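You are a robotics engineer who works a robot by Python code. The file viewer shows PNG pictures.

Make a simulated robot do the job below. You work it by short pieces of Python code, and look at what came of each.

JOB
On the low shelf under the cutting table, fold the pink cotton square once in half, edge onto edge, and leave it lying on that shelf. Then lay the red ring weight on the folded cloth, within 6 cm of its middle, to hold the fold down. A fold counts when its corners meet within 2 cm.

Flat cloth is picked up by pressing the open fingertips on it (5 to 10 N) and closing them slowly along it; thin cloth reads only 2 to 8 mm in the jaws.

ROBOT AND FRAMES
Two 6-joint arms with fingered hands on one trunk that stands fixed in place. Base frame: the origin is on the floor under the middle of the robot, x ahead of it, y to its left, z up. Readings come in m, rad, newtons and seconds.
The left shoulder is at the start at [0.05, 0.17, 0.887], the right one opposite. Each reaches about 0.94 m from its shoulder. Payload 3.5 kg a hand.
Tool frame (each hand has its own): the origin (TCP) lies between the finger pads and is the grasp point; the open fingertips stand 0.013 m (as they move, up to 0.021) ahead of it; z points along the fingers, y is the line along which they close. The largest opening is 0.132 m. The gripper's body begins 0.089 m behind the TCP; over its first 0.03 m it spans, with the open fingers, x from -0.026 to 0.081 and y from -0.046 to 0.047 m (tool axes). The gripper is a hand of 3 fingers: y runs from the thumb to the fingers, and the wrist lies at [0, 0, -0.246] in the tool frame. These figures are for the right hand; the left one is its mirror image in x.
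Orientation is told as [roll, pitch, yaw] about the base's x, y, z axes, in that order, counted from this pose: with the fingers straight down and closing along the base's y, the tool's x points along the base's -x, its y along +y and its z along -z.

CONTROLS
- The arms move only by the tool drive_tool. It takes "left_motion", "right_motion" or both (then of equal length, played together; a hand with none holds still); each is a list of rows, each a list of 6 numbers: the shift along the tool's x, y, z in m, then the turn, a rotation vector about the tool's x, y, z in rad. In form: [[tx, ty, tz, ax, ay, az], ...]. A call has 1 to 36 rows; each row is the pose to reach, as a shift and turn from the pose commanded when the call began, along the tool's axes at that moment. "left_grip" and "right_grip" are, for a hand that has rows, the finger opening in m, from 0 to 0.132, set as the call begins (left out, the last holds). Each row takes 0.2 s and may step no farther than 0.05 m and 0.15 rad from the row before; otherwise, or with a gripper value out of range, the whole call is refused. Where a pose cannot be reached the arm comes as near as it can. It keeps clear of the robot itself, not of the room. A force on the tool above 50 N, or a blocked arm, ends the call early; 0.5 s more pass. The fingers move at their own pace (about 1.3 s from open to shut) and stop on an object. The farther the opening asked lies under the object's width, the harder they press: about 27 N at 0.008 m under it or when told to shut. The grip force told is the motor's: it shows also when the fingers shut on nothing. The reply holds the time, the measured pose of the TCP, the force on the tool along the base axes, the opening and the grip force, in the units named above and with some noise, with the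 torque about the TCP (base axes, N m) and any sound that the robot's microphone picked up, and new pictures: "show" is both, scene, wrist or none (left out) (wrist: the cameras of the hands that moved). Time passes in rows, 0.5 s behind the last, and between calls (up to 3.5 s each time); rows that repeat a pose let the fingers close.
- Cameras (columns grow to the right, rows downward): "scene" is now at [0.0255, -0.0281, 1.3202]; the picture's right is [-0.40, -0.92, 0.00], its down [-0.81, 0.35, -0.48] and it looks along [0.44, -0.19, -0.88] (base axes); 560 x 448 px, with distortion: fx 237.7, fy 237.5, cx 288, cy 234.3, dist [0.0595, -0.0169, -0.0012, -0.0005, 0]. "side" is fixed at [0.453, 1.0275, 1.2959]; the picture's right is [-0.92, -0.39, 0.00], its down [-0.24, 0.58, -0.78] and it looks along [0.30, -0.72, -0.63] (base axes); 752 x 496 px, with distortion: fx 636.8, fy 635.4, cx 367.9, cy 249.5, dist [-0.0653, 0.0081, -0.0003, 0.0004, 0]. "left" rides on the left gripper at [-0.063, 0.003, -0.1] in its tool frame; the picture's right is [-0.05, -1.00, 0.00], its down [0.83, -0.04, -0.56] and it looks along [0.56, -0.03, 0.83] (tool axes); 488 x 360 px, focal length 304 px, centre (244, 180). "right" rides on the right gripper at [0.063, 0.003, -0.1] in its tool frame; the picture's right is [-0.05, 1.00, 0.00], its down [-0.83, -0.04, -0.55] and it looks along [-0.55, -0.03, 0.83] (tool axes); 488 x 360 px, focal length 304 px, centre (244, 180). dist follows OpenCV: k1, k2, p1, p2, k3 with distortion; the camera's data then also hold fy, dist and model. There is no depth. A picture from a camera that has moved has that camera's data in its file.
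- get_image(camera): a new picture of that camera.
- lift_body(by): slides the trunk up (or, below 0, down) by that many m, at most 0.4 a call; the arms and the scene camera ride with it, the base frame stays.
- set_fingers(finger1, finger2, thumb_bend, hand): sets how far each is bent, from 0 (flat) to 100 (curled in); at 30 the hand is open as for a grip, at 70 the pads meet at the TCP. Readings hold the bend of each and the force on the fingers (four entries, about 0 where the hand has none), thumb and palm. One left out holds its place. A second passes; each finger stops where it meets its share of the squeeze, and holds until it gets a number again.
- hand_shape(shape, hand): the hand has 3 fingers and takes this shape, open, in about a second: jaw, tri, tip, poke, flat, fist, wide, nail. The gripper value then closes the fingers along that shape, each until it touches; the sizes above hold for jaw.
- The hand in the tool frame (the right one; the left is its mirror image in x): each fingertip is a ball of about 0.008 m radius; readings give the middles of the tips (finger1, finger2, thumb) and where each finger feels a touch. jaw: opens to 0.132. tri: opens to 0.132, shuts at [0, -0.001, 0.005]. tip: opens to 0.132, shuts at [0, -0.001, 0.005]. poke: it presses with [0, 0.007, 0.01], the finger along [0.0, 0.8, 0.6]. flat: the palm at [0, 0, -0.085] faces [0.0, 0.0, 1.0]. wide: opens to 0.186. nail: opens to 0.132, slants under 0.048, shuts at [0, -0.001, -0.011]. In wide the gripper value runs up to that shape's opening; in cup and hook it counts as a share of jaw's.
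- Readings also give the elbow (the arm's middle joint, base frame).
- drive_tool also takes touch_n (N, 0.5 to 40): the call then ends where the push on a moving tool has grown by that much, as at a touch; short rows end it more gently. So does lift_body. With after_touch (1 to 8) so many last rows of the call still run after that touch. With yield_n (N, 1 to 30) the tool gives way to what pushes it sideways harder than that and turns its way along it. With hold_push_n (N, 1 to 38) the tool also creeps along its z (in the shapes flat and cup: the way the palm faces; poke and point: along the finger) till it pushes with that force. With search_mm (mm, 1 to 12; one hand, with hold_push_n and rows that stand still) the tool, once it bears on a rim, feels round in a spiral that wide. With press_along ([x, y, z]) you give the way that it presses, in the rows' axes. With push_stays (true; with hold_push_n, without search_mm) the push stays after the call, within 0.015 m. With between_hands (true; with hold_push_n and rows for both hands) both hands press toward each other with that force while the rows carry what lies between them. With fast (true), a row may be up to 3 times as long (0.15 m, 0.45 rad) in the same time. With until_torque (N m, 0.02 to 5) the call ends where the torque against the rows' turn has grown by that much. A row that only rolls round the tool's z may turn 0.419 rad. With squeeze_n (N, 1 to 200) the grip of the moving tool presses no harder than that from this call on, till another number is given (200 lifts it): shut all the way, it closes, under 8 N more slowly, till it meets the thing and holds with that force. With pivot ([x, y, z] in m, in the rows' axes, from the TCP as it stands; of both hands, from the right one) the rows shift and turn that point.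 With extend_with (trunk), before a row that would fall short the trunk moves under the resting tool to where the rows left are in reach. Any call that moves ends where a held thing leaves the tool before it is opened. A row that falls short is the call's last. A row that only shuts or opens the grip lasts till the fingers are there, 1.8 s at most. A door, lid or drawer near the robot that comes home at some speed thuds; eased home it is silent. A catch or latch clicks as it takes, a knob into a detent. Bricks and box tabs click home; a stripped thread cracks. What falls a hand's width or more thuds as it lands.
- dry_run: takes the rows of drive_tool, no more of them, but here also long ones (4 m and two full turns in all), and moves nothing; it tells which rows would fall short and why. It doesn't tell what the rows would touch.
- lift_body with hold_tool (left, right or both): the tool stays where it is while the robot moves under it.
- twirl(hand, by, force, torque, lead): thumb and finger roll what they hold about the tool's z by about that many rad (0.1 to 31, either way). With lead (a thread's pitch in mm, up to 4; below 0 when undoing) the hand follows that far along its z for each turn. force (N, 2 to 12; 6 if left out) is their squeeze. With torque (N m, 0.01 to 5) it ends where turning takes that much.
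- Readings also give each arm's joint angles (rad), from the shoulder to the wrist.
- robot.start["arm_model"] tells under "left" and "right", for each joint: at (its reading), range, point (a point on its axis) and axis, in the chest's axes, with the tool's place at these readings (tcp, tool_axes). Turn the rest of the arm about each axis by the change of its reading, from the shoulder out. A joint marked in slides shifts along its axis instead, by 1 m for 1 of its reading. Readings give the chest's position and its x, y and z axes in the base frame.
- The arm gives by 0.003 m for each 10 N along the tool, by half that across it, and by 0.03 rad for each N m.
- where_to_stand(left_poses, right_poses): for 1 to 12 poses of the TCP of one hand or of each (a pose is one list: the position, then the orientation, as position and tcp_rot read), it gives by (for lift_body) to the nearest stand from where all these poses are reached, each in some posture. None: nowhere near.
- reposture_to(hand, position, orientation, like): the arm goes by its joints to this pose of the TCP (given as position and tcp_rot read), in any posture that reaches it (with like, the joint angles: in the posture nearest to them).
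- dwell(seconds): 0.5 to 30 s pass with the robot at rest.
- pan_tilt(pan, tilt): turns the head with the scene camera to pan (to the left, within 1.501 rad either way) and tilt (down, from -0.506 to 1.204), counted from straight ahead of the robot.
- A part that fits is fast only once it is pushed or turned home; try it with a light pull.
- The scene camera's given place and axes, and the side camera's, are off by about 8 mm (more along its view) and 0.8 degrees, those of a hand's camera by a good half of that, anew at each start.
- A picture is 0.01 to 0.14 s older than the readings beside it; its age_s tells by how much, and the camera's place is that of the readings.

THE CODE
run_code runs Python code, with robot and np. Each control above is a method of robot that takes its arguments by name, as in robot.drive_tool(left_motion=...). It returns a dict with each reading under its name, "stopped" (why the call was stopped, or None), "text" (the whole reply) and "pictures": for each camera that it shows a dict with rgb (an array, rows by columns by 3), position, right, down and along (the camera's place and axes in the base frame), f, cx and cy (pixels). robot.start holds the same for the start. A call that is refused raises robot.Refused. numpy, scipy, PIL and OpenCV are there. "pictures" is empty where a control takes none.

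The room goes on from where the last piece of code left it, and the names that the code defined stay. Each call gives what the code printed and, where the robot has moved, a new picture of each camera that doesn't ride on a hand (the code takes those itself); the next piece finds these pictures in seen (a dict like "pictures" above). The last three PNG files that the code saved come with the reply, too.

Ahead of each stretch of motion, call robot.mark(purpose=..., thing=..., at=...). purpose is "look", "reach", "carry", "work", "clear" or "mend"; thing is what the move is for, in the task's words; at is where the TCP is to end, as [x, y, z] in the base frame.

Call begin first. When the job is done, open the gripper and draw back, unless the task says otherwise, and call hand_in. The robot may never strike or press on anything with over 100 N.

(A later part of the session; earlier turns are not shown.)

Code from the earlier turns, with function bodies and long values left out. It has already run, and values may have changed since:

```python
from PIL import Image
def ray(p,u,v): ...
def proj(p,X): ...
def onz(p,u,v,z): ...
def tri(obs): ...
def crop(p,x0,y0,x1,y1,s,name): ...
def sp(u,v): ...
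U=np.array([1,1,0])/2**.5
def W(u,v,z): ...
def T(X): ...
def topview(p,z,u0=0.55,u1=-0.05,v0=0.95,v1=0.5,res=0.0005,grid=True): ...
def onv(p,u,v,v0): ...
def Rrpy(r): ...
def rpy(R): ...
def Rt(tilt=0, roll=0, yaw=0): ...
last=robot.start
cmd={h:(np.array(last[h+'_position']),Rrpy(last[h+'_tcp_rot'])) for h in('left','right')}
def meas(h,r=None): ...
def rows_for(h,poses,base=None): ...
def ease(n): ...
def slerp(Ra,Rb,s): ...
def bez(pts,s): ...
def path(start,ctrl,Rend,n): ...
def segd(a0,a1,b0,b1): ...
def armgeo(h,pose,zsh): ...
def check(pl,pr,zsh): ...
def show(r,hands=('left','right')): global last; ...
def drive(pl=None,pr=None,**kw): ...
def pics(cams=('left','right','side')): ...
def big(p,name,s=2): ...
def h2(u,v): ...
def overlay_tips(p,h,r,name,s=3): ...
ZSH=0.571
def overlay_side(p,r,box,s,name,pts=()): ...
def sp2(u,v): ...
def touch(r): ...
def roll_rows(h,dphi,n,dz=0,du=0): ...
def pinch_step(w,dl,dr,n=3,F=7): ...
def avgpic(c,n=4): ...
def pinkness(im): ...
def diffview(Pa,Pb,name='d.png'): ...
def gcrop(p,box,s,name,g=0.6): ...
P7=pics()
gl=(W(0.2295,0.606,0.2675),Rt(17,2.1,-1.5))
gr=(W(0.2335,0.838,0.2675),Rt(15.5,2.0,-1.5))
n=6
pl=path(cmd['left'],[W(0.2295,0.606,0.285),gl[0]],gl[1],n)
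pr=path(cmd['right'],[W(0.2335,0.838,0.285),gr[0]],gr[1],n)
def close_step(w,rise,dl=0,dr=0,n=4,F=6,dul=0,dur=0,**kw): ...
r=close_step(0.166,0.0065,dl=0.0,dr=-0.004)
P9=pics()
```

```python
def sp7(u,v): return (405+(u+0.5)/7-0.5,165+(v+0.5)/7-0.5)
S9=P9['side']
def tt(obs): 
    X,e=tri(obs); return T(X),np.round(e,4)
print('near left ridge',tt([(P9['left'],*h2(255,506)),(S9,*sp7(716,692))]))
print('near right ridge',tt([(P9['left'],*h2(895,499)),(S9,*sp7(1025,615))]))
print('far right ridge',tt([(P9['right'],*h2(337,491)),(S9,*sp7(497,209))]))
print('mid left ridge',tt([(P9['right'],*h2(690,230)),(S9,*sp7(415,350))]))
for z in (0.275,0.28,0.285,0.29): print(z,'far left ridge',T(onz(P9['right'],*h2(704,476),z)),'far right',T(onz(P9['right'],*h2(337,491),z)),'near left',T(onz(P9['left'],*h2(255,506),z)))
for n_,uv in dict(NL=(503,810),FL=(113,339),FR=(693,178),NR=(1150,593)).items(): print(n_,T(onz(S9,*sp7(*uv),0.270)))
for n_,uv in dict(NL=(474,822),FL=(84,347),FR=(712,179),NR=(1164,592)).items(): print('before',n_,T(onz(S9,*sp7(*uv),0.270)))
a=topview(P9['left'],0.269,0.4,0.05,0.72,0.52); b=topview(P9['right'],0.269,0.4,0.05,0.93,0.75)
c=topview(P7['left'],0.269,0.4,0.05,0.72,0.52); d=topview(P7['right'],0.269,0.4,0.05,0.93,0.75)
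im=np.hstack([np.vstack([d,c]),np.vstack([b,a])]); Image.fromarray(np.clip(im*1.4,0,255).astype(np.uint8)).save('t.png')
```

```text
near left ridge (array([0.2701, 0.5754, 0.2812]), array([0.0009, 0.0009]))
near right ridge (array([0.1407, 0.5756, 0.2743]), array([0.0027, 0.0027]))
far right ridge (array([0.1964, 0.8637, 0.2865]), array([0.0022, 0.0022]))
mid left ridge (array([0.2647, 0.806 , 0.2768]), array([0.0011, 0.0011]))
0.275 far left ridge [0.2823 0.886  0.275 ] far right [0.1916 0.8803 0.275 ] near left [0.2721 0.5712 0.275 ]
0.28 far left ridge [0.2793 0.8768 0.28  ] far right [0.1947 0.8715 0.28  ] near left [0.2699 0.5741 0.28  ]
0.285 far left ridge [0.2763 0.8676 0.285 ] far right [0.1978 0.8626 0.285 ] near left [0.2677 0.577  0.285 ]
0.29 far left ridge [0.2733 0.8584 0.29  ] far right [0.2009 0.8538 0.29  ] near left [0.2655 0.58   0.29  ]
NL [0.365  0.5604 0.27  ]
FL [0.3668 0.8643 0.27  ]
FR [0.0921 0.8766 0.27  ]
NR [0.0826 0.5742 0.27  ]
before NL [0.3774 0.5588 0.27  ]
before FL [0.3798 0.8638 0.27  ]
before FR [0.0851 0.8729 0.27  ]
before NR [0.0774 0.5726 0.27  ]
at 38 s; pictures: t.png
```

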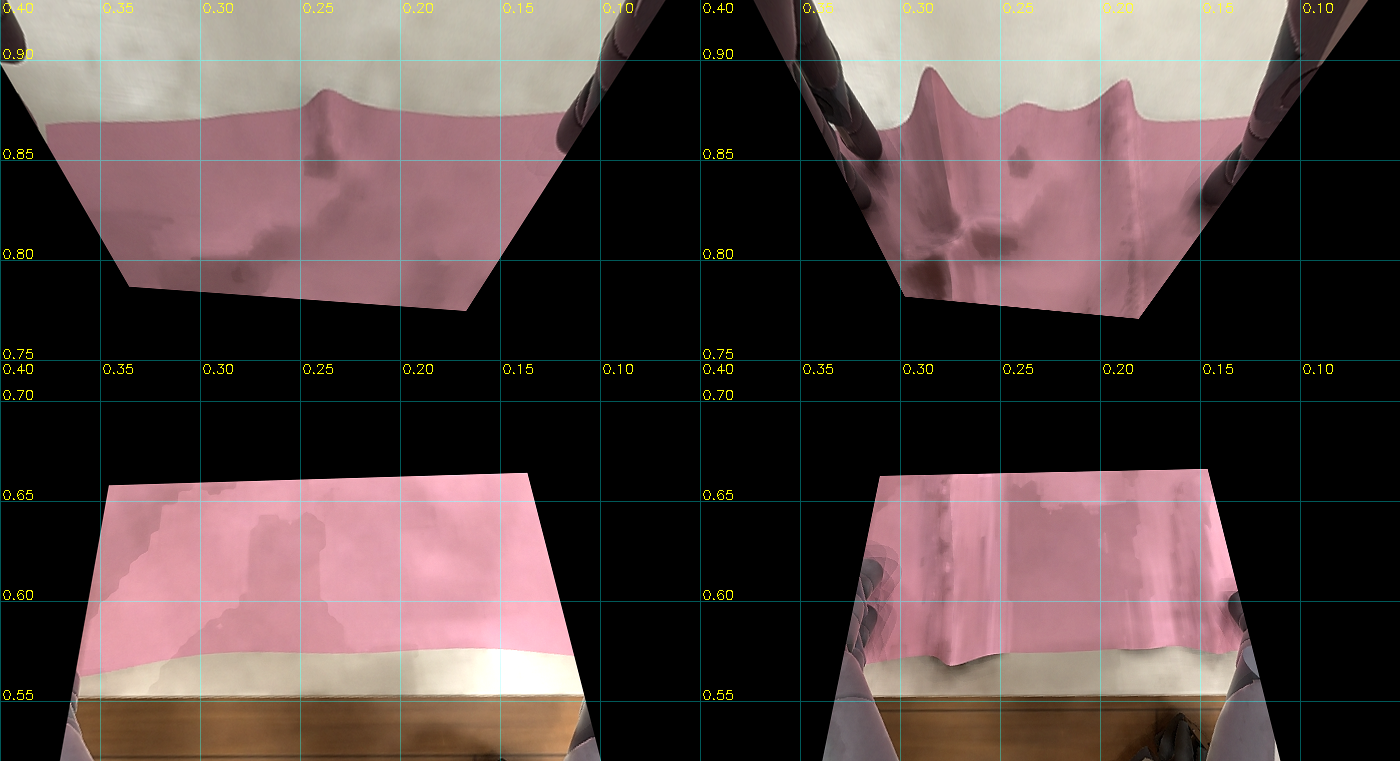

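```python
robot.mark(purpose='mend',thing='pink cotton square',at=list(map(float,W(0.233,0.839,0.263))))
r=close_step(0.178,-0.003,n=3,F=7)
r=close_step(0.186,-0.003,n=3,F=7)
P10=pics(); big(P10['left'],'l.png'); big(P10['right'],'r.png'); crop(P10['side'],405,165,585,290,7,'s.png')
```

```text
t 39.3 stopped None chest [0.0003, -0.0007, 0.5704]
left uvz [0.2292 0.6063 0.2674] cmd err [0. 0. 0.] roterr [0. 0. 0.] F [-1.0607  0.495   4.    ] Tq [ 0.0141 -0.0141  0.06  ] w 0.1794 gf 0.1 ff [0.0, 0.0, 0.1, 0.1, 0.1, 0.0]
    tips [[(0.3265), (0.6168), (0.2828)], [(0.3265), (0.5938), (0.2766)], [(0.1293), (0.6005), (0.2775)]] tool [[-0.0118, 0.0979, -0.0089], [0.012, 0.0972, -0.0099], [-0.0004, -0.0996, -0.014]]
right uvz [0.2336 0.8391 0.2676] cmd err [0. 0. 0.] roterr [0. 0. 0.] F [ 0.8485 -0.5657  3.8   ] Tq [0.0212 0.0636 0.02  ] w 0.1783 gf 0.1 ff [0.1, 0.0, 0.0, 0.1, 0.1, 0.0]
    tips [[(0.3317), (0.8286), (0.2761)], [(0.3301), (0.8519), (0.2819)], [(0.1344), (0.8327), (0.2769)]] tool [[0.0114, 0.0979, -0.0096], [-0.0126, 0.0971, -0.0089], [-0.0001, -0.0991, -0.0121]]
[0.036, -0.303, -0.816] [0.025, -0.273, -0.824]
t 40.4 stopped None chest [0.0002, -0.0006, 0.5706]
left uvz [0.2287 0.6061 0.2642] cmd err [0. 0. 0.] roterr [0. 0. 0.] F [ 1.0607 -1.4849  3.9   ] Tq [ 0.0566 -0.1697 -0.01  ] w 0.185 gf 0.1 ff [0.1, 0.0, 0.1, 0.0, 0.2, 0.1]
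    tips [[(0.3289), (0.6166), (0.2822)], [(0.3313), (0.5928), (0.2752)], [(0.1255), (0.599), (0.2765)]] tool [[-0.0123, 0.1009, -0.0116], [0.0126, 0.1025, -0.012], [-0.0001, -0.1029, -0.0164]]
right uvz [0.2344 0.8393 0.2637] cmd err [0. 0. 0.] roterr [0. 0. 0.] F [ 0.8485 -0.1414  5.9   ] Tq [0.0141 0.2263 0.    ] w 0.1859 gf 0.1 ff [0.1, 0.0, 0.0, 0.0, 0.2, 0.1]
    tips [[(0.3374), (0.8273), (0.2753)], [(0.3369), (0.8504), (0.2812)], [(0.1325), (0.832), (0.2762)]] tool [[0.012, 0.1028, -0.013], [-0.0118, 0.1031, -0.0125], [0.0001, -0.1018, -0.0153]]
[0.034, -0.301, -0.818] [0.023, -0.272, -0.822]
at 40 s; pictures: scene, side, l.png, r.png, s.png
```

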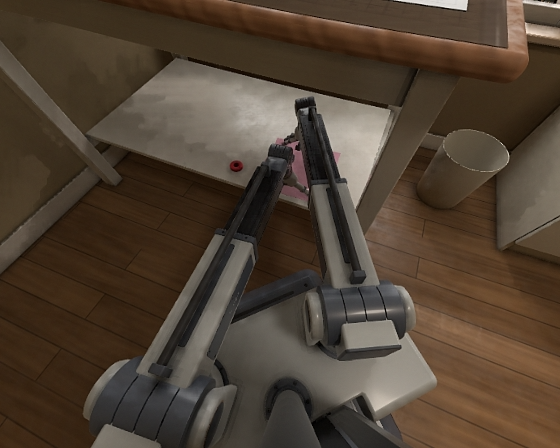

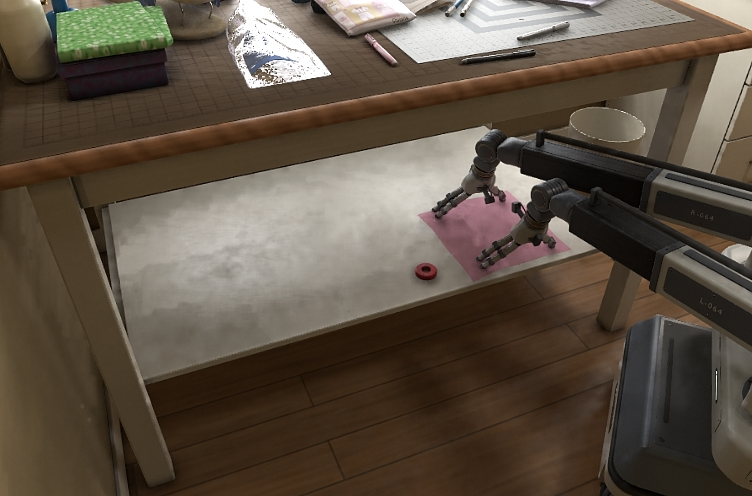

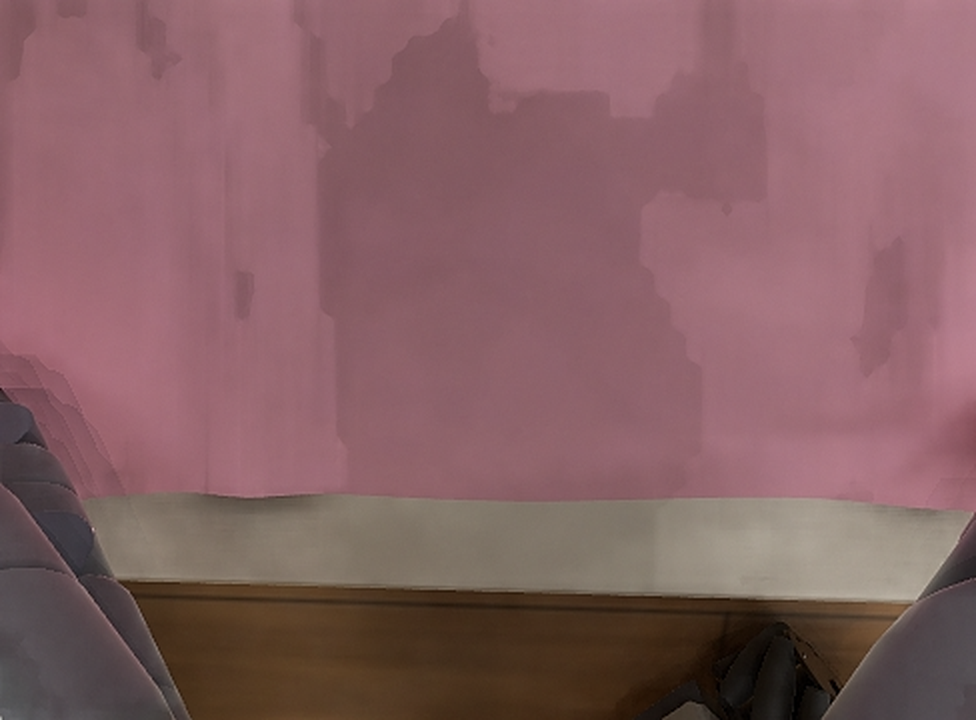

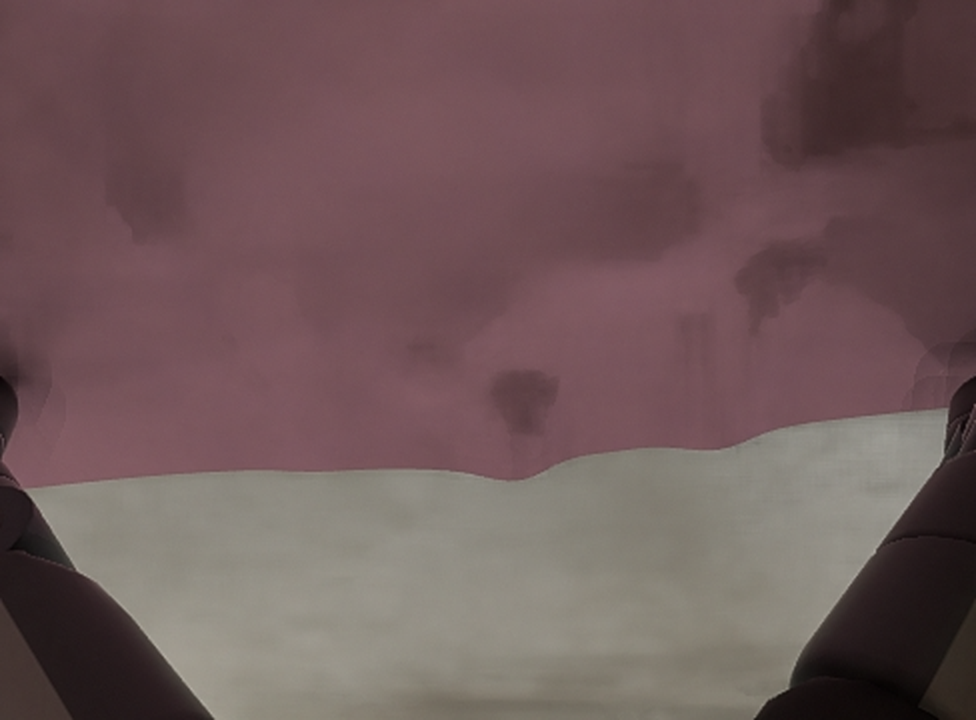

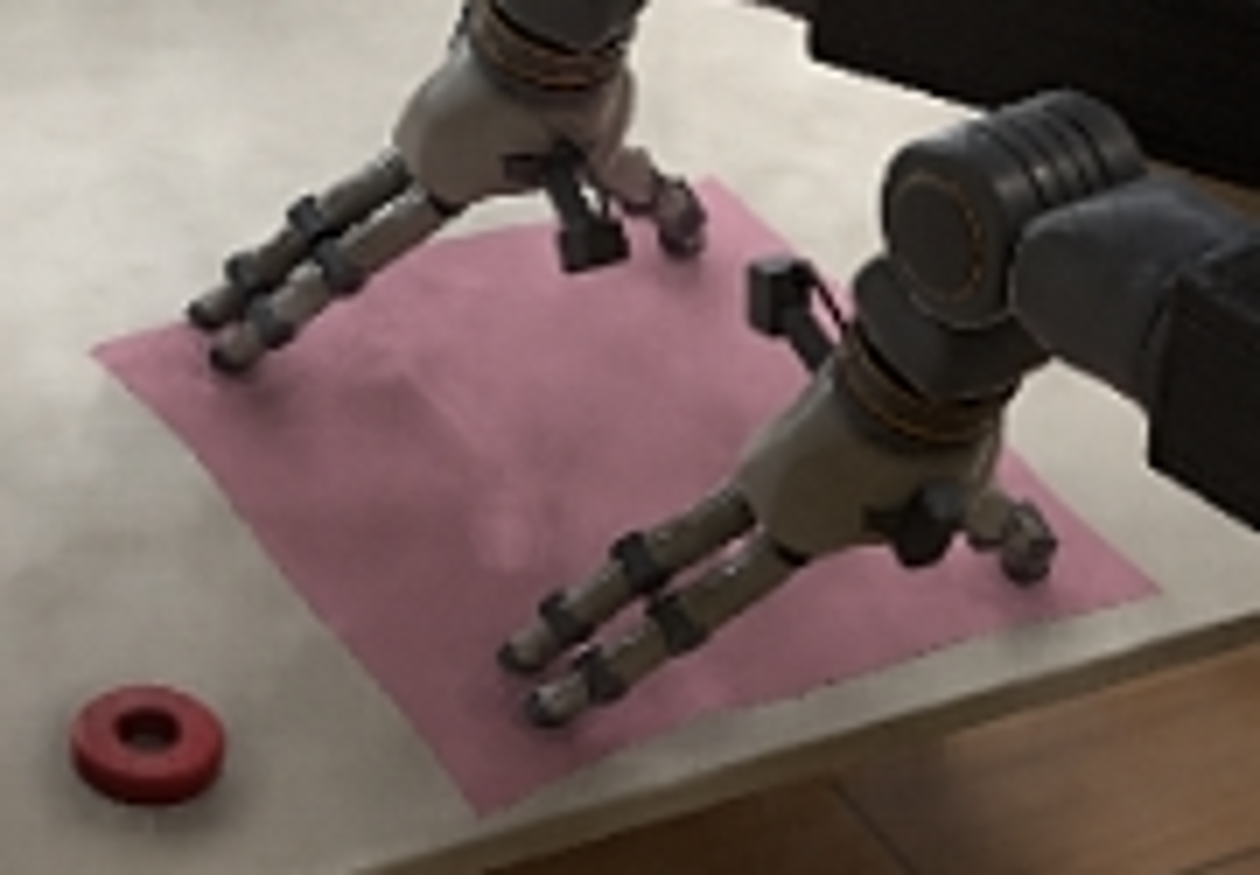

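```python
def lowtip(h,r=None):
    r=r or last; return np.array(r[h+'_fingertips'][1 if h=='left' else 0])
def tip_path(h,ctrl,Rend,n,t=None):
    t=lowtip(h) if t is None else t
    p,R=cmd[h]; s0=p+R@t; out=[]
    for s in ease(n):
        Rs=slerp(R,Rend,s); out.append((bez([s0]+ctrl,s)-Rs@t,Rs))
    return out
n=8
pl=tip_path('left',[W(0.333,0.593,0.305),W(0.264,0.594,0.30),W(0.264,0.594,0.2785)],Rt(17,-13,-1.5),n)
pr=tip_path('right',[W(0.339,0.828,0.305),W(0.268,0.835,0.30),W(0.268,0.835,0.2785)],Rt(17.5,-10,-1.5),n)
for a,b in zip(pl,pr):
    print(check(a,b,ZSH),[np.round(T(q[0]+q[1]@np.array(last[h+'_fingertips'][2])),3) for q,h in((a,'left'),(b,'right'))])
print(check((pl[-1][0]-0.015*U,pl[-1][1]),(pr[-1][0]-0.015*U,pr[-1][1]),ZSH))
robot.mark(purpose='mend',thing='pink cotton square',at=list(map(float,pr[-1][0])))
r=drive(pl,pr); show(r)
if not r['stopped']:
    r=drive(roll_rows('left',0,4,dz=-0.002),roll_rows('right',0,4,dz=-0.002),hold_push_n=4)
    for h in('left','right'): cmd[h]=meas(h,r)
    show(r); touch(r)
P11=pics(); big(P11['left'],'l.png'); big(P11['right'],'r.png'); crop(P11['side'],405,165,585,290,7,'s.png')
```

```text
left L=0.625 apron=0.124 leg=0.262 | right L=0.697 apron=0.096 leg=0.111 | arms 0.106 [array([0.125, 0.599, 0.288]), array([0.131, 0.832, 0.286])]
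left L=0.625 apron=0.116 leg=0.263 | right L=0.697 apron=0.092 leg=0.111 | arms 0.106 [array([0.119, 0.599, 0.301]), array([0.126, 0.833, 0.298])]
left L=0.624 apron=0.110 leg=0.261 | right L=0.694 apron=0.088 leg=0.108 | arms 0.106 [array([0.109, 0.599, 0.314]), array([0.115, 0.835, 0.309])]
left L=0.624 apron=0.106 leg=0.256 | right L=0.691 apron=0.086 leg=0.105 | arms 0.106 [array([0.094, 0.599, 0.324]), array([0.099, 0.837, 0.317])]
left L=0.624 apron=0.105 leg=0.250 | right L=0.688 apron=0.086 leg=0.101 | arms 0.105 [array([0.08 , 0.599, 0.33 ]), array([0.084, 0.838, 0.321])]
left L=0.624 apron=0.106 leg=0.248 | right L=0.686 apron=0.087 leg=0.099 | arms 0.105 [array([0.07 , 0.6  , 0.333]), array([0.073, 0.84 , 0.323])]
left L=0.625 apron=0.109 leg=0.249 | right L=0.686 apron=0.089 leg=0.099 | arms 0.106 [array([0.066, 0.6  , 0.333]), array([0.068, 0.84 , 0.321])]
left L=0.626 apron=0.112 leg=0.253 | right L=0.687 apron=0.091 leg=0.100 | arms 0.108 [array([0.065, 0.6  , 0.332]), array([0.067, 0.84 , 0.32 ])]
left L=0.625 apron=0.112 leg=0.240 | right L=0.681 apron=0.091 leg=0.094 | arms 0.104
t 42.5 stopped None chest [0.0005, -0.0008, 0.5706]
left uvz [0.1611 0.6083 0.2921] cmd err [-0.0009  0.0014 -0.0019] roterr [ 0.0052  0.0074 -0.0009] F [-0.9899 -0.1414  0.9   ] Tq [0.0141 0.099  0.    ] w 0.1844 gf 0.0 ff [0.1, 0.1, 0.0, 0.0, 0.1, 0.0]
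    tips [[(0.2626), (0.6194), (0.2844)], [(0.2596), (0.5968), (0.2768)], [(0.0661), (0.6016), (0.3279)]] tool [[-0.0123, 0.1009, -0.0116], [0.0116, 0.0991, -0.0102], [0.0, -0.1007, -0.0148]]
right uvz [0.1628 0.8479 0.2851] cmd err [-0.002   0.0002 -0.0026] roterr [0.0007 0.0027 0.0017] F [0.2828 0.2828 1.5   ] Tq [ 0.0212  0.0636 -0.02  ] w 0.1859 gf 0.0 ff [0.0, 0.1, 0.0, 0.0, 0.0, 0.0]
    tips [[(0.266), (0.835), (0.2762)], [(0.2669), (0.8579), (0.2827)], [(0.0652), (0.8408), (0.3169)]] tool [[0.012, 0.1028, -0.013], [-0.0118, 0.1031, -0.0125], [0.0001, -0.1018, -0.0153]]
t 44.0 stopped None chest [0.0003, -0.0008, 0.5705]
left uvz [0.1602 0.6089 0.2884] cmd err [0. 0. 0.] roterr [0. 0. 0.] F [ 0.4243 -0.5657  0.9   ] Tq [ 0.0141  0.198  -0.02  ] w 0.1844 gf 0.0 ff [0.0, 0.1, 0.0, 0.1, 0.1, 0.0]
    tips [[(0.2616), (0.6202), (0.2813)], [(0.265), (0.5968), (0.2771)], [(0.0649), (0.6019), (0.3236)]] tool [[-0.0123, 0.1009, -0.0116], [0.0112, 0.1045, -0.015], [0.0, -0.1007, -0.0148]]
right uvz [0.1637 0.8475 0.2827] cmd err [0. 0. 0.] roterr [0. 0. 0.] F [0.495  1.2021 4.    ] Tq [0.0212 0.4031 0.06  ] w 0.1858 gf 0.0 ff [0.2, 0.0, 0.1, 0.1, 0.0, 0.0]
    tips [[(0.2663), (0.8346), (0.2757)], [(0.2677), (0.8578), (0.2814)], [(0.0657), (0.8401), (0.3134)]] tool [[0.0121, 0.102, -0.0138], [-0.0118, 0.1031, -0.0125], [0.0001, -0.1018, -0.0153]]
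at 44 s; pictures: scene, side, l.png, r.png, s.png
```

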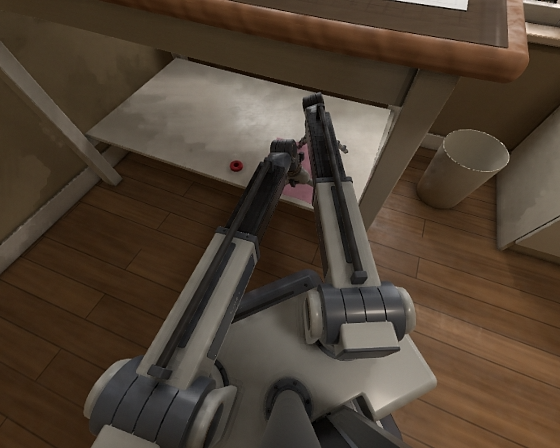

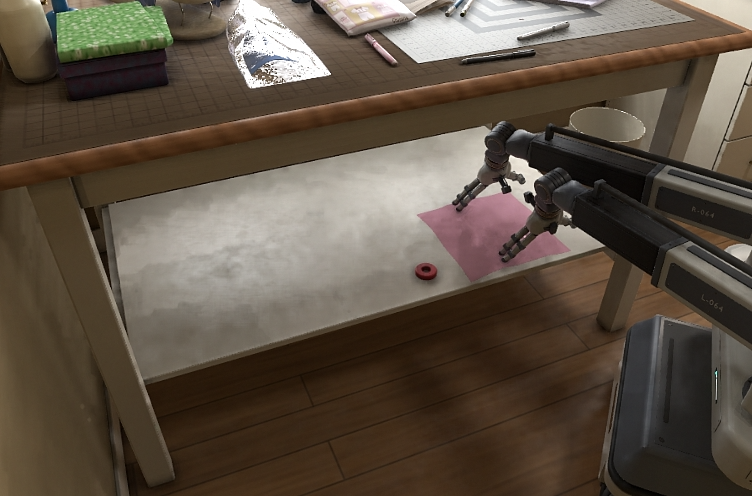

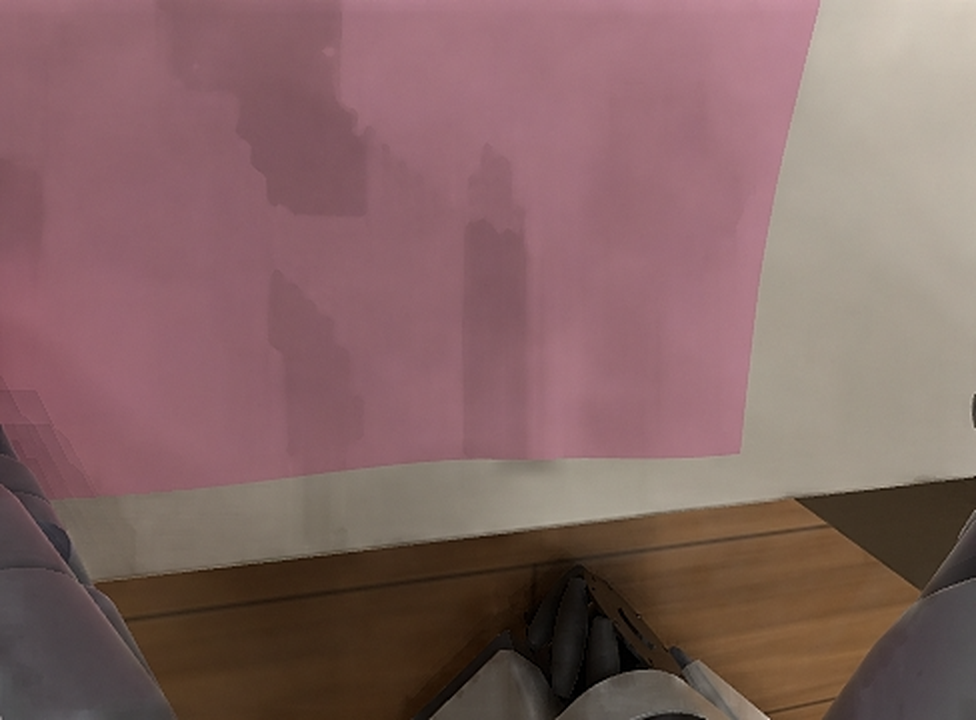

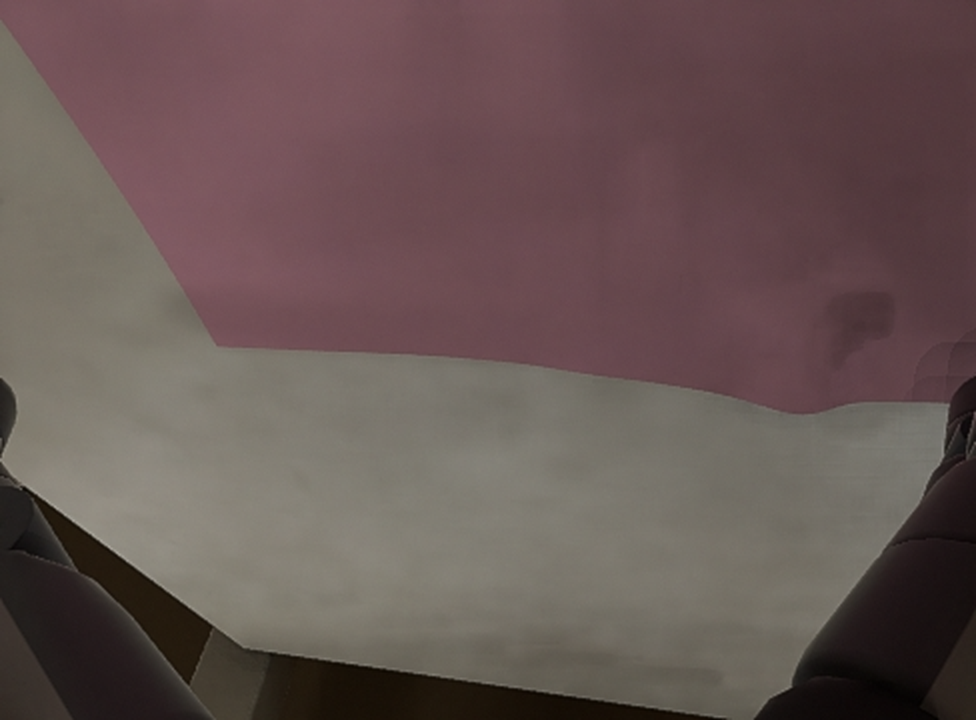

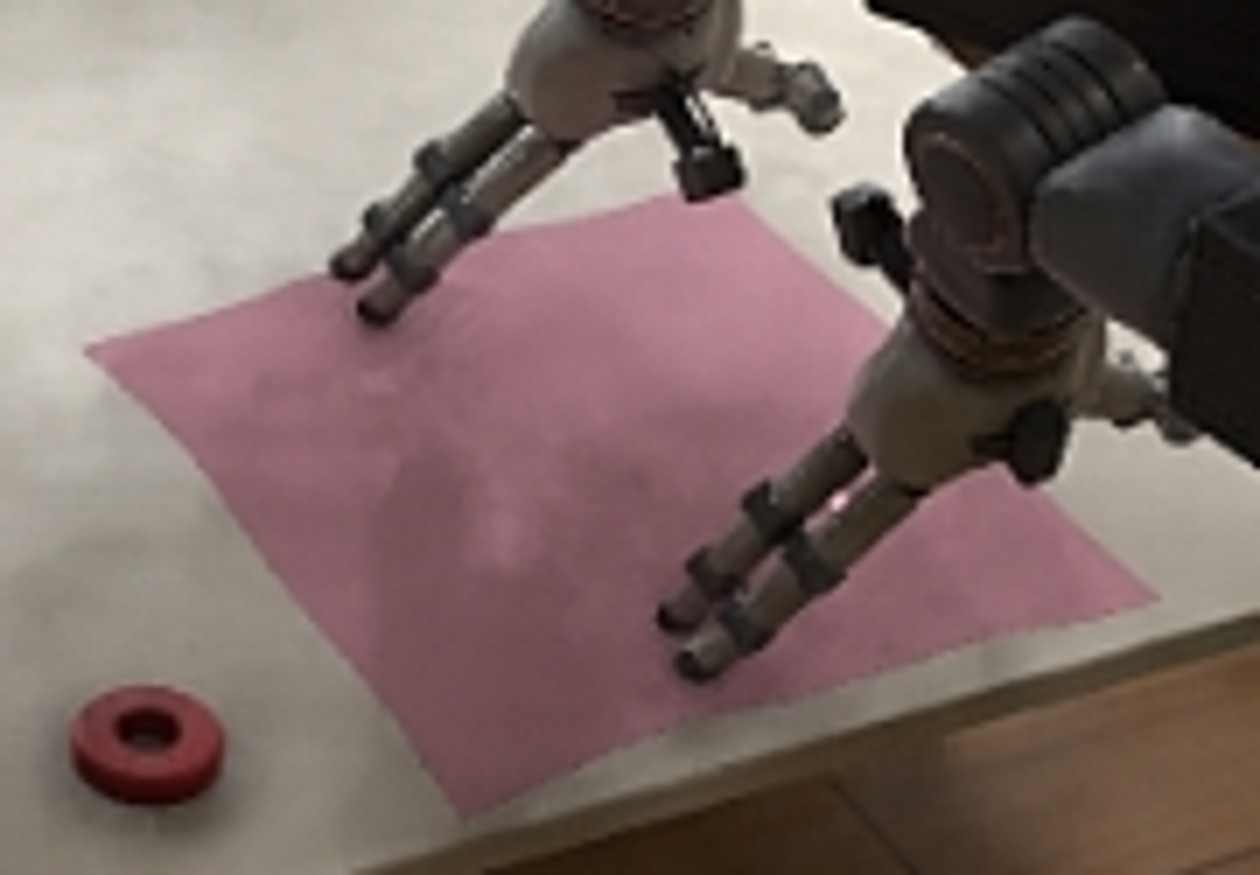

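```python
robot.mark(purpose='work',thing='pink cotton square',at=list(map(float,cmd['right'][0]-0.013*U)))
sr=[0.2,0.45,0.7,0.9,1,1,1]; sl=[0,0,0.2,0.45,0.7,0.9,1]
pl=[(cmd['left'][0]+W(-0.013*s,0,-0.001),cmd['left'][1]) for s in sl]
pr=[(cmd['right'][0]+W(-0.013*s,0,0),cmd['right'][1]) for s in sr]
r=drive(pl,pr,hold_push_n=4)
for h in('left','right'): cmd[h]=meas(h,r)
show(r); touch(r)
P12=pics(); big(P12['left'],'l.png'); big(P12['right'],'r.png'); crop(P12['side'],405,165,585,290,7,'s.png')
```

```text
t 46.2 stopped None chest [0.0003, -0.0008, 0.5705]
left uvz [0.1479 0.6081 0.2851] cmd err [0. 0. 0.] roterr [0. 0. 0.] F [ 0.4243 -0.9899  0.3   ] Tq [-0.0212  0.0495  0.01  ] w 0.1844 gf 0.0 ff [0.0, 0.1, 0.1, 0.0, 0.0, 0.1]
    tips [[(0.2493), (0.6193), (0.2771)], [(0.2581), (0.5943), (0.2753)], [(0.053), (0.6013), (0.3212)]] tool [[-0.0123, 0.1009, -0.0116], [0.0118, 0.1092, -0.0188], [0.0, -0.1007, -0.0148]]
right uvz [0.1502 0.8478 0.2824] cmd err [0. 0. 0.] roterr [0. 0. 0.] F [-0.7071 -0.4243  3.9   ] Tq [0.0495 0.4172 0.02  ] w 0.1859 gf 0.1 ff [0.2, 0.0, 0.1, 0.1, 0.0, 0.0]
    tips [[(0.2528), (0.8349), (0.2755)], [(0.2542), (0.8581), (0.2812)], [(0.0522), (0.8405), (0.313)]] tool [[0.0121, 0.102, -0.0138], [-0.0118, 0.1031, -0.0125], [0.0001, -0.1018, -0.0153]]
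at 46 s; pictures: scene, side, l.png, r.png, s.png
```

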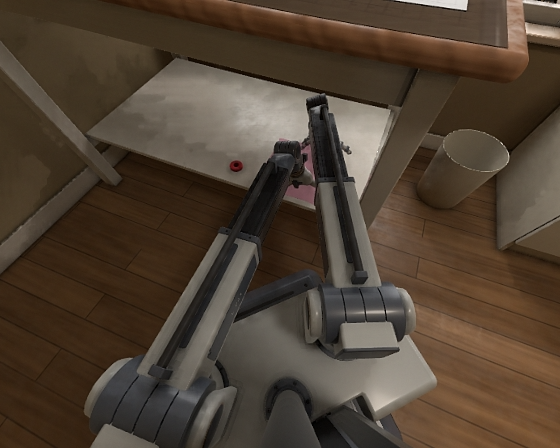

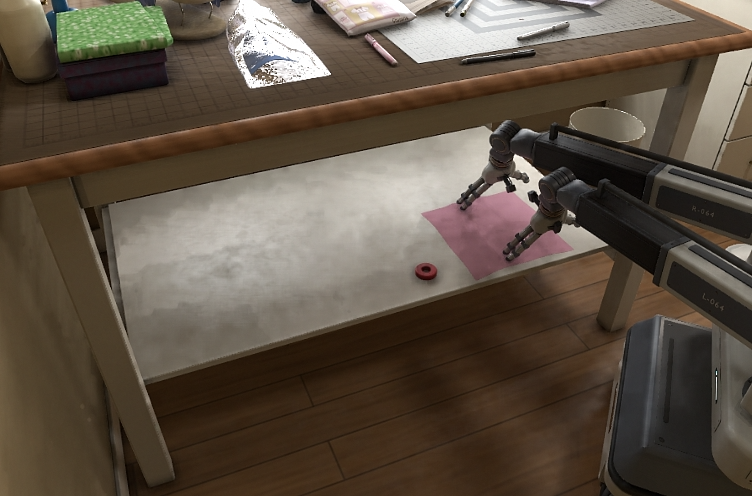

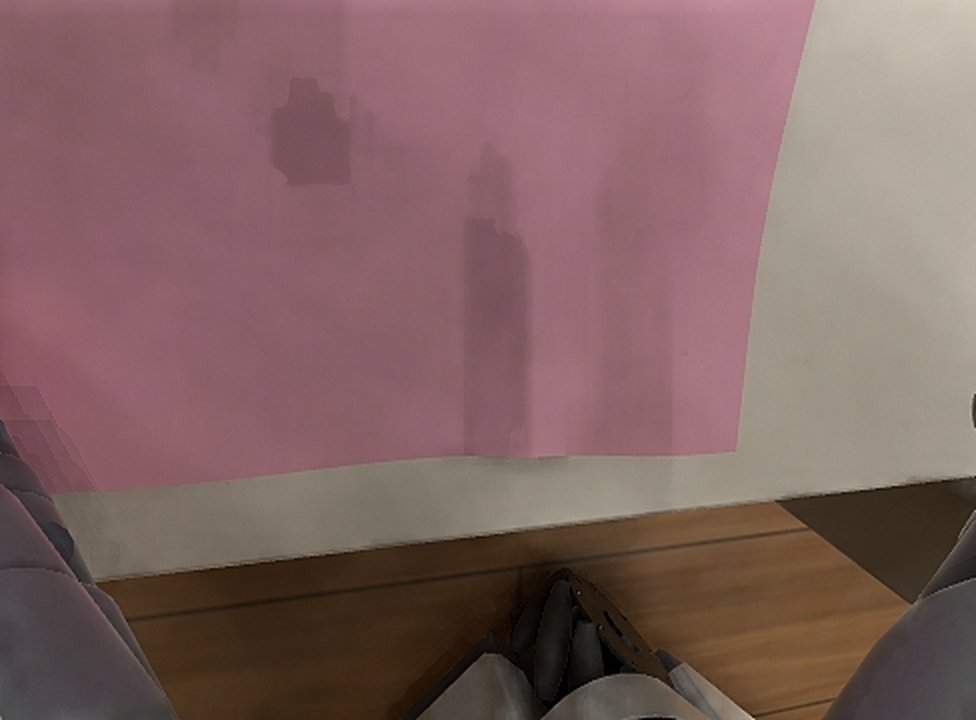

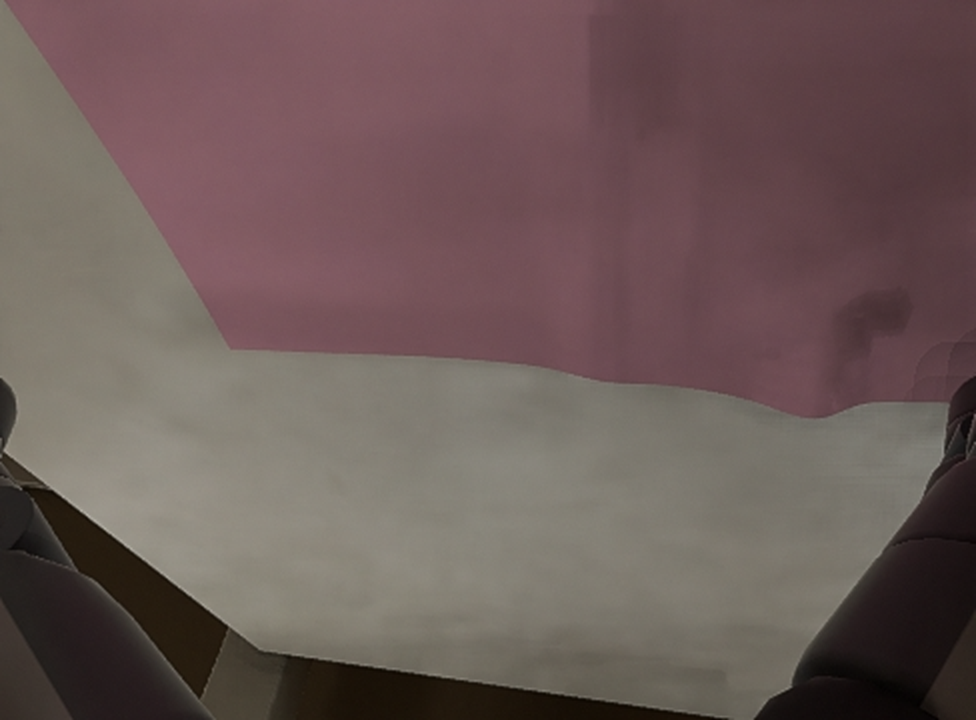

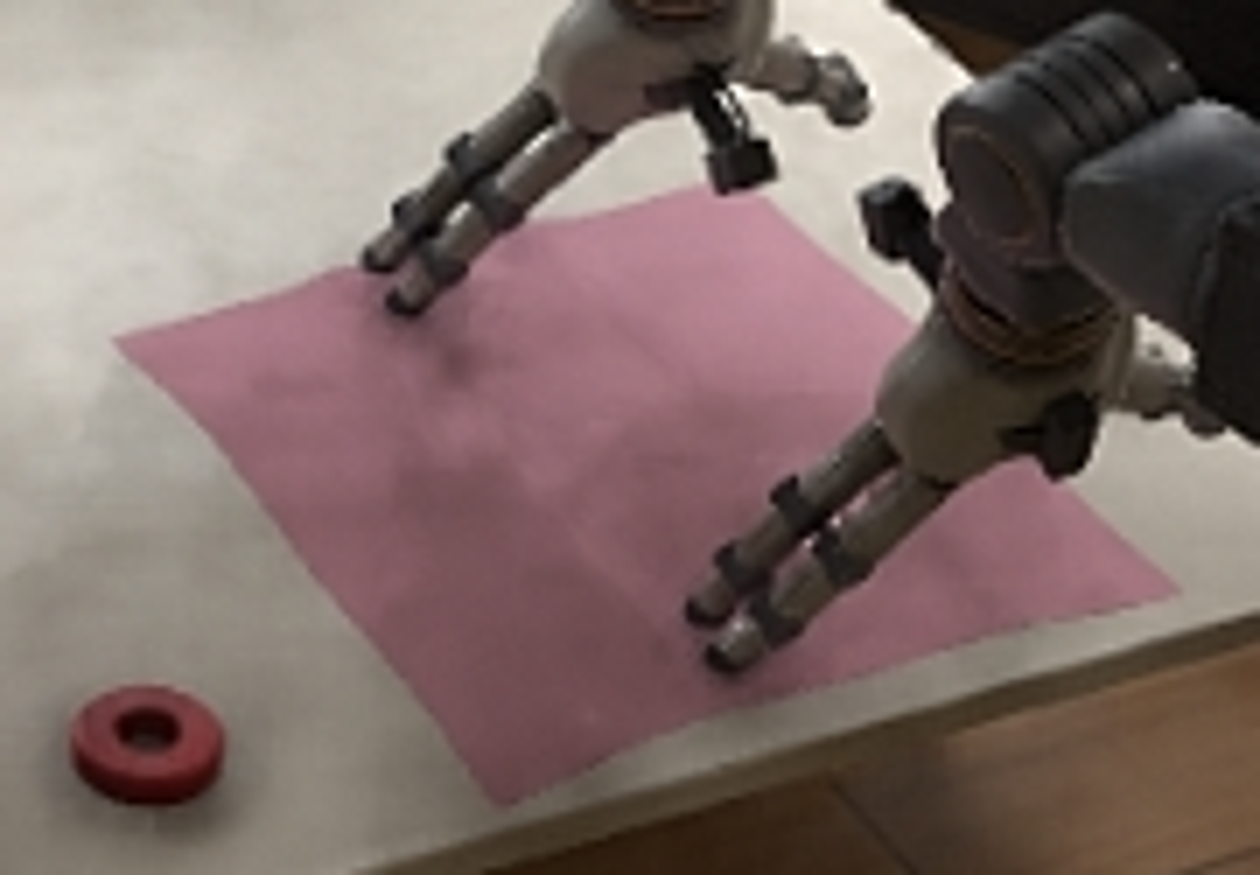

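```python
S12=P12['side']
for n_,uv in dict(NL=(503,808),FL=(113,338),NR=(1182,592)).items(): print(n_,T(onz(S12,*sp7(*uv),0.270)))
print('FR r',T(onz(P12['right'],*h2(231,349),0.270)),'peak',T(onz(P12['right'],*h2(815,418),0.275)),'NR l',T(onz(P12['left'],*h2(736,451),0.270)))
print('before: FR r',T(onz(P11['right'],*h2(217,346),0.270)),'peak',T(onz(P11['right'],*h2(800,414),0.275)),'NR l',T(onz(P11['left'],*h2(741,453),0.270)))
Image.fromarray(topview(S12,0.270)).save('ts.png')
```

```text
NL [0.3645 0.5613 0.27  ]
FL [0.3665 0.865  0.27  ]
NR [0.0712 0.5701 0.27  ]
FR r [0.0794 0.8723 0.27  ] peak [0.2225 0.8769 0.275 ] NR l [0.0761 0.5702 0.27  ]
before: FR r [0.0913 0.8726 0.27  ] peak [0.2334 0.8767 0.275 ] NR l [0.0858 0.5696 0.27  ]
at 46 s; pictures: ts.png
```

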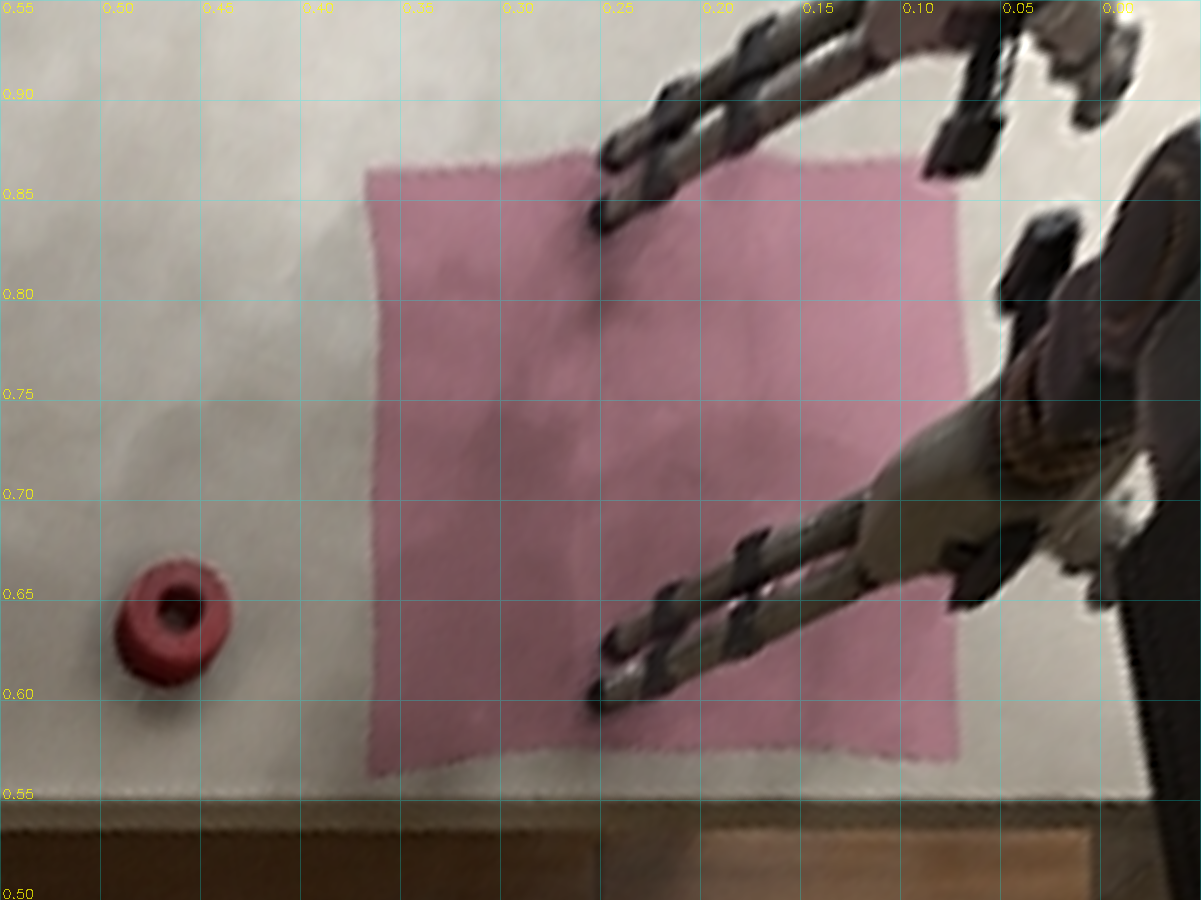

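```python
n=8
gl=(W(0.2195,0.599,0.281),Rt(14,1.7,-0.5)); gr=(W(0.2225,0.857,0.277),Rt(18.5,1.6,-0.5))
pl=path(cmd['left'],[W(0.155,0.607,0.315),W(0.2195,0.599,0.315),gl[0]],gl[1],n)
pr=path(cmd['right'],[W(0.157,0.848,0.315),W(0.2225,0.857,0.315),gr[0]],gr[1],n)
for a,b in zip(pl,pr):
    print(check(a,b,ZSH),[[round(float((q[0]+q[1]@np.array(t))[2]),3) for t in ([0.012,0.088,-0.004],[0,-0.088,-0.005])] for q in (a,b)])
robot.mark(purpose='mend',thing='pink cotton square',at=list(map(float,gr[0])))
# lift the pads off first, the fingers close on the way over
r=drive(pl[:2],pr[:2]); 
r=drive(pl[2:],pr[2:],left_grip=0.16,right_grip=0.16,squeeze_n=20); show(r); touch(r)
P13=pics(); big(P13['left'],'l.png'); big(P13['right'],'r.png'); crop(P13['side'],405,165,585,290,7,'s.png')
```

```text
left L=0.627 apron=0.111 leg=0.238 | right L=0.679 apron=0.090 leg=0.092 | arms 0.105 [[0.275, 0.314], [0.277, 0.307]]
left L=0.627 apron=0.104 leg=0.238 | right L=0.679 apron=0.085 leg=0.093 | arms 0.103 [[0.285, 0.319], [0.288, 0.314]]
left L=0.627 apron=0.099 leg=0.242 | right L=0.682 apron=0.082 leg=0.095 | arms 0.103 [[0.294, 0.322], [0.296, 0.317]]
left L=0.626 apron=0.097 leg=0.247 | right L=0.687 apron=0.081 leg=0.099 | arms 0.104 [[0.299, 0.32], [0.3, 0.317]]
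left L=0.627 apron=0.098 leg=0.252 | right L=0.691 apron=0.082 leg=0.102 | arms 0.105 [[0.3, 0.314], [0.3, 0.311]]
left L=0.627 apron=0.102 leg=0.254 | right L=0.695 apron=0.086 leg=0.104 | arms 0.105 [[0.297, 0.304], [0.295, 0.301]]
left L=0.628 apron=0.108 leg=0.253 | right L=0.696 apron=0.091 leg=0.104 | arms 0.104 [[0.291, 0.293], [0.287, 0.289]]
left L=0.629 apron=0.114 leg=0.249 | right L=0.695 apron=0.095 leg=0.103 | arms 0.101 [[0.285, 0.283], [0.279, 0.279]]
t 49.0 stopped None chest [0.0005, -0.0009, 0.5705]
left uvz [0.2182 0.5993 0.2822] cmd err [-0.0013  0.0003  0.0012] roterr [-0.0027 -0.0025 -0.0031] F [-0.4243 -0.1414  0.8   ] Tq [ 0.0354 -0.0071  0.02  ] w 0.1593 gf 0.0 ff [0.0, 0.0, 0.0, 0.0, 0.0, 0.0]
    tips [[(0.3063), (0.611), (0.2904)], [(0.306), (0.5883), (0.2837)], [(0.1285), (0.5967), (0.2843)]] tool [[-0.0117, 0.0884, -0.003], [0.0119, 0.0877, -0.0021], [0.0004, -0.0896, -0.0048]]
right uvz [0.223  0.8566 0.276 ] cmd err [ 0.0005 -0.0004 -0.001 ] roterr [-0.002  -0.0175  0.0046] F [-1.0607 -0.0707  0.5   ] Tq [0.0071 0.0636 0.01  ] w 0.1586 gf 0.2 ff [0.1, 0.1, 0.0, 0.0, 0.0, 0.1]
    tips [[(0.312), (0.8448), (0.2761)], [(0.3112), (0.8673), (0.2848)], [(0.134), (0.8548), (0.2801)]] tool [[0.0118, 0.0889, -0.0031], [-0.0123, 0.0883, -0.0042], [-0.0003, -0.089, -0.0052]]
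at 49 s; pictures: scene, side, l.png, r.png, s.png
```

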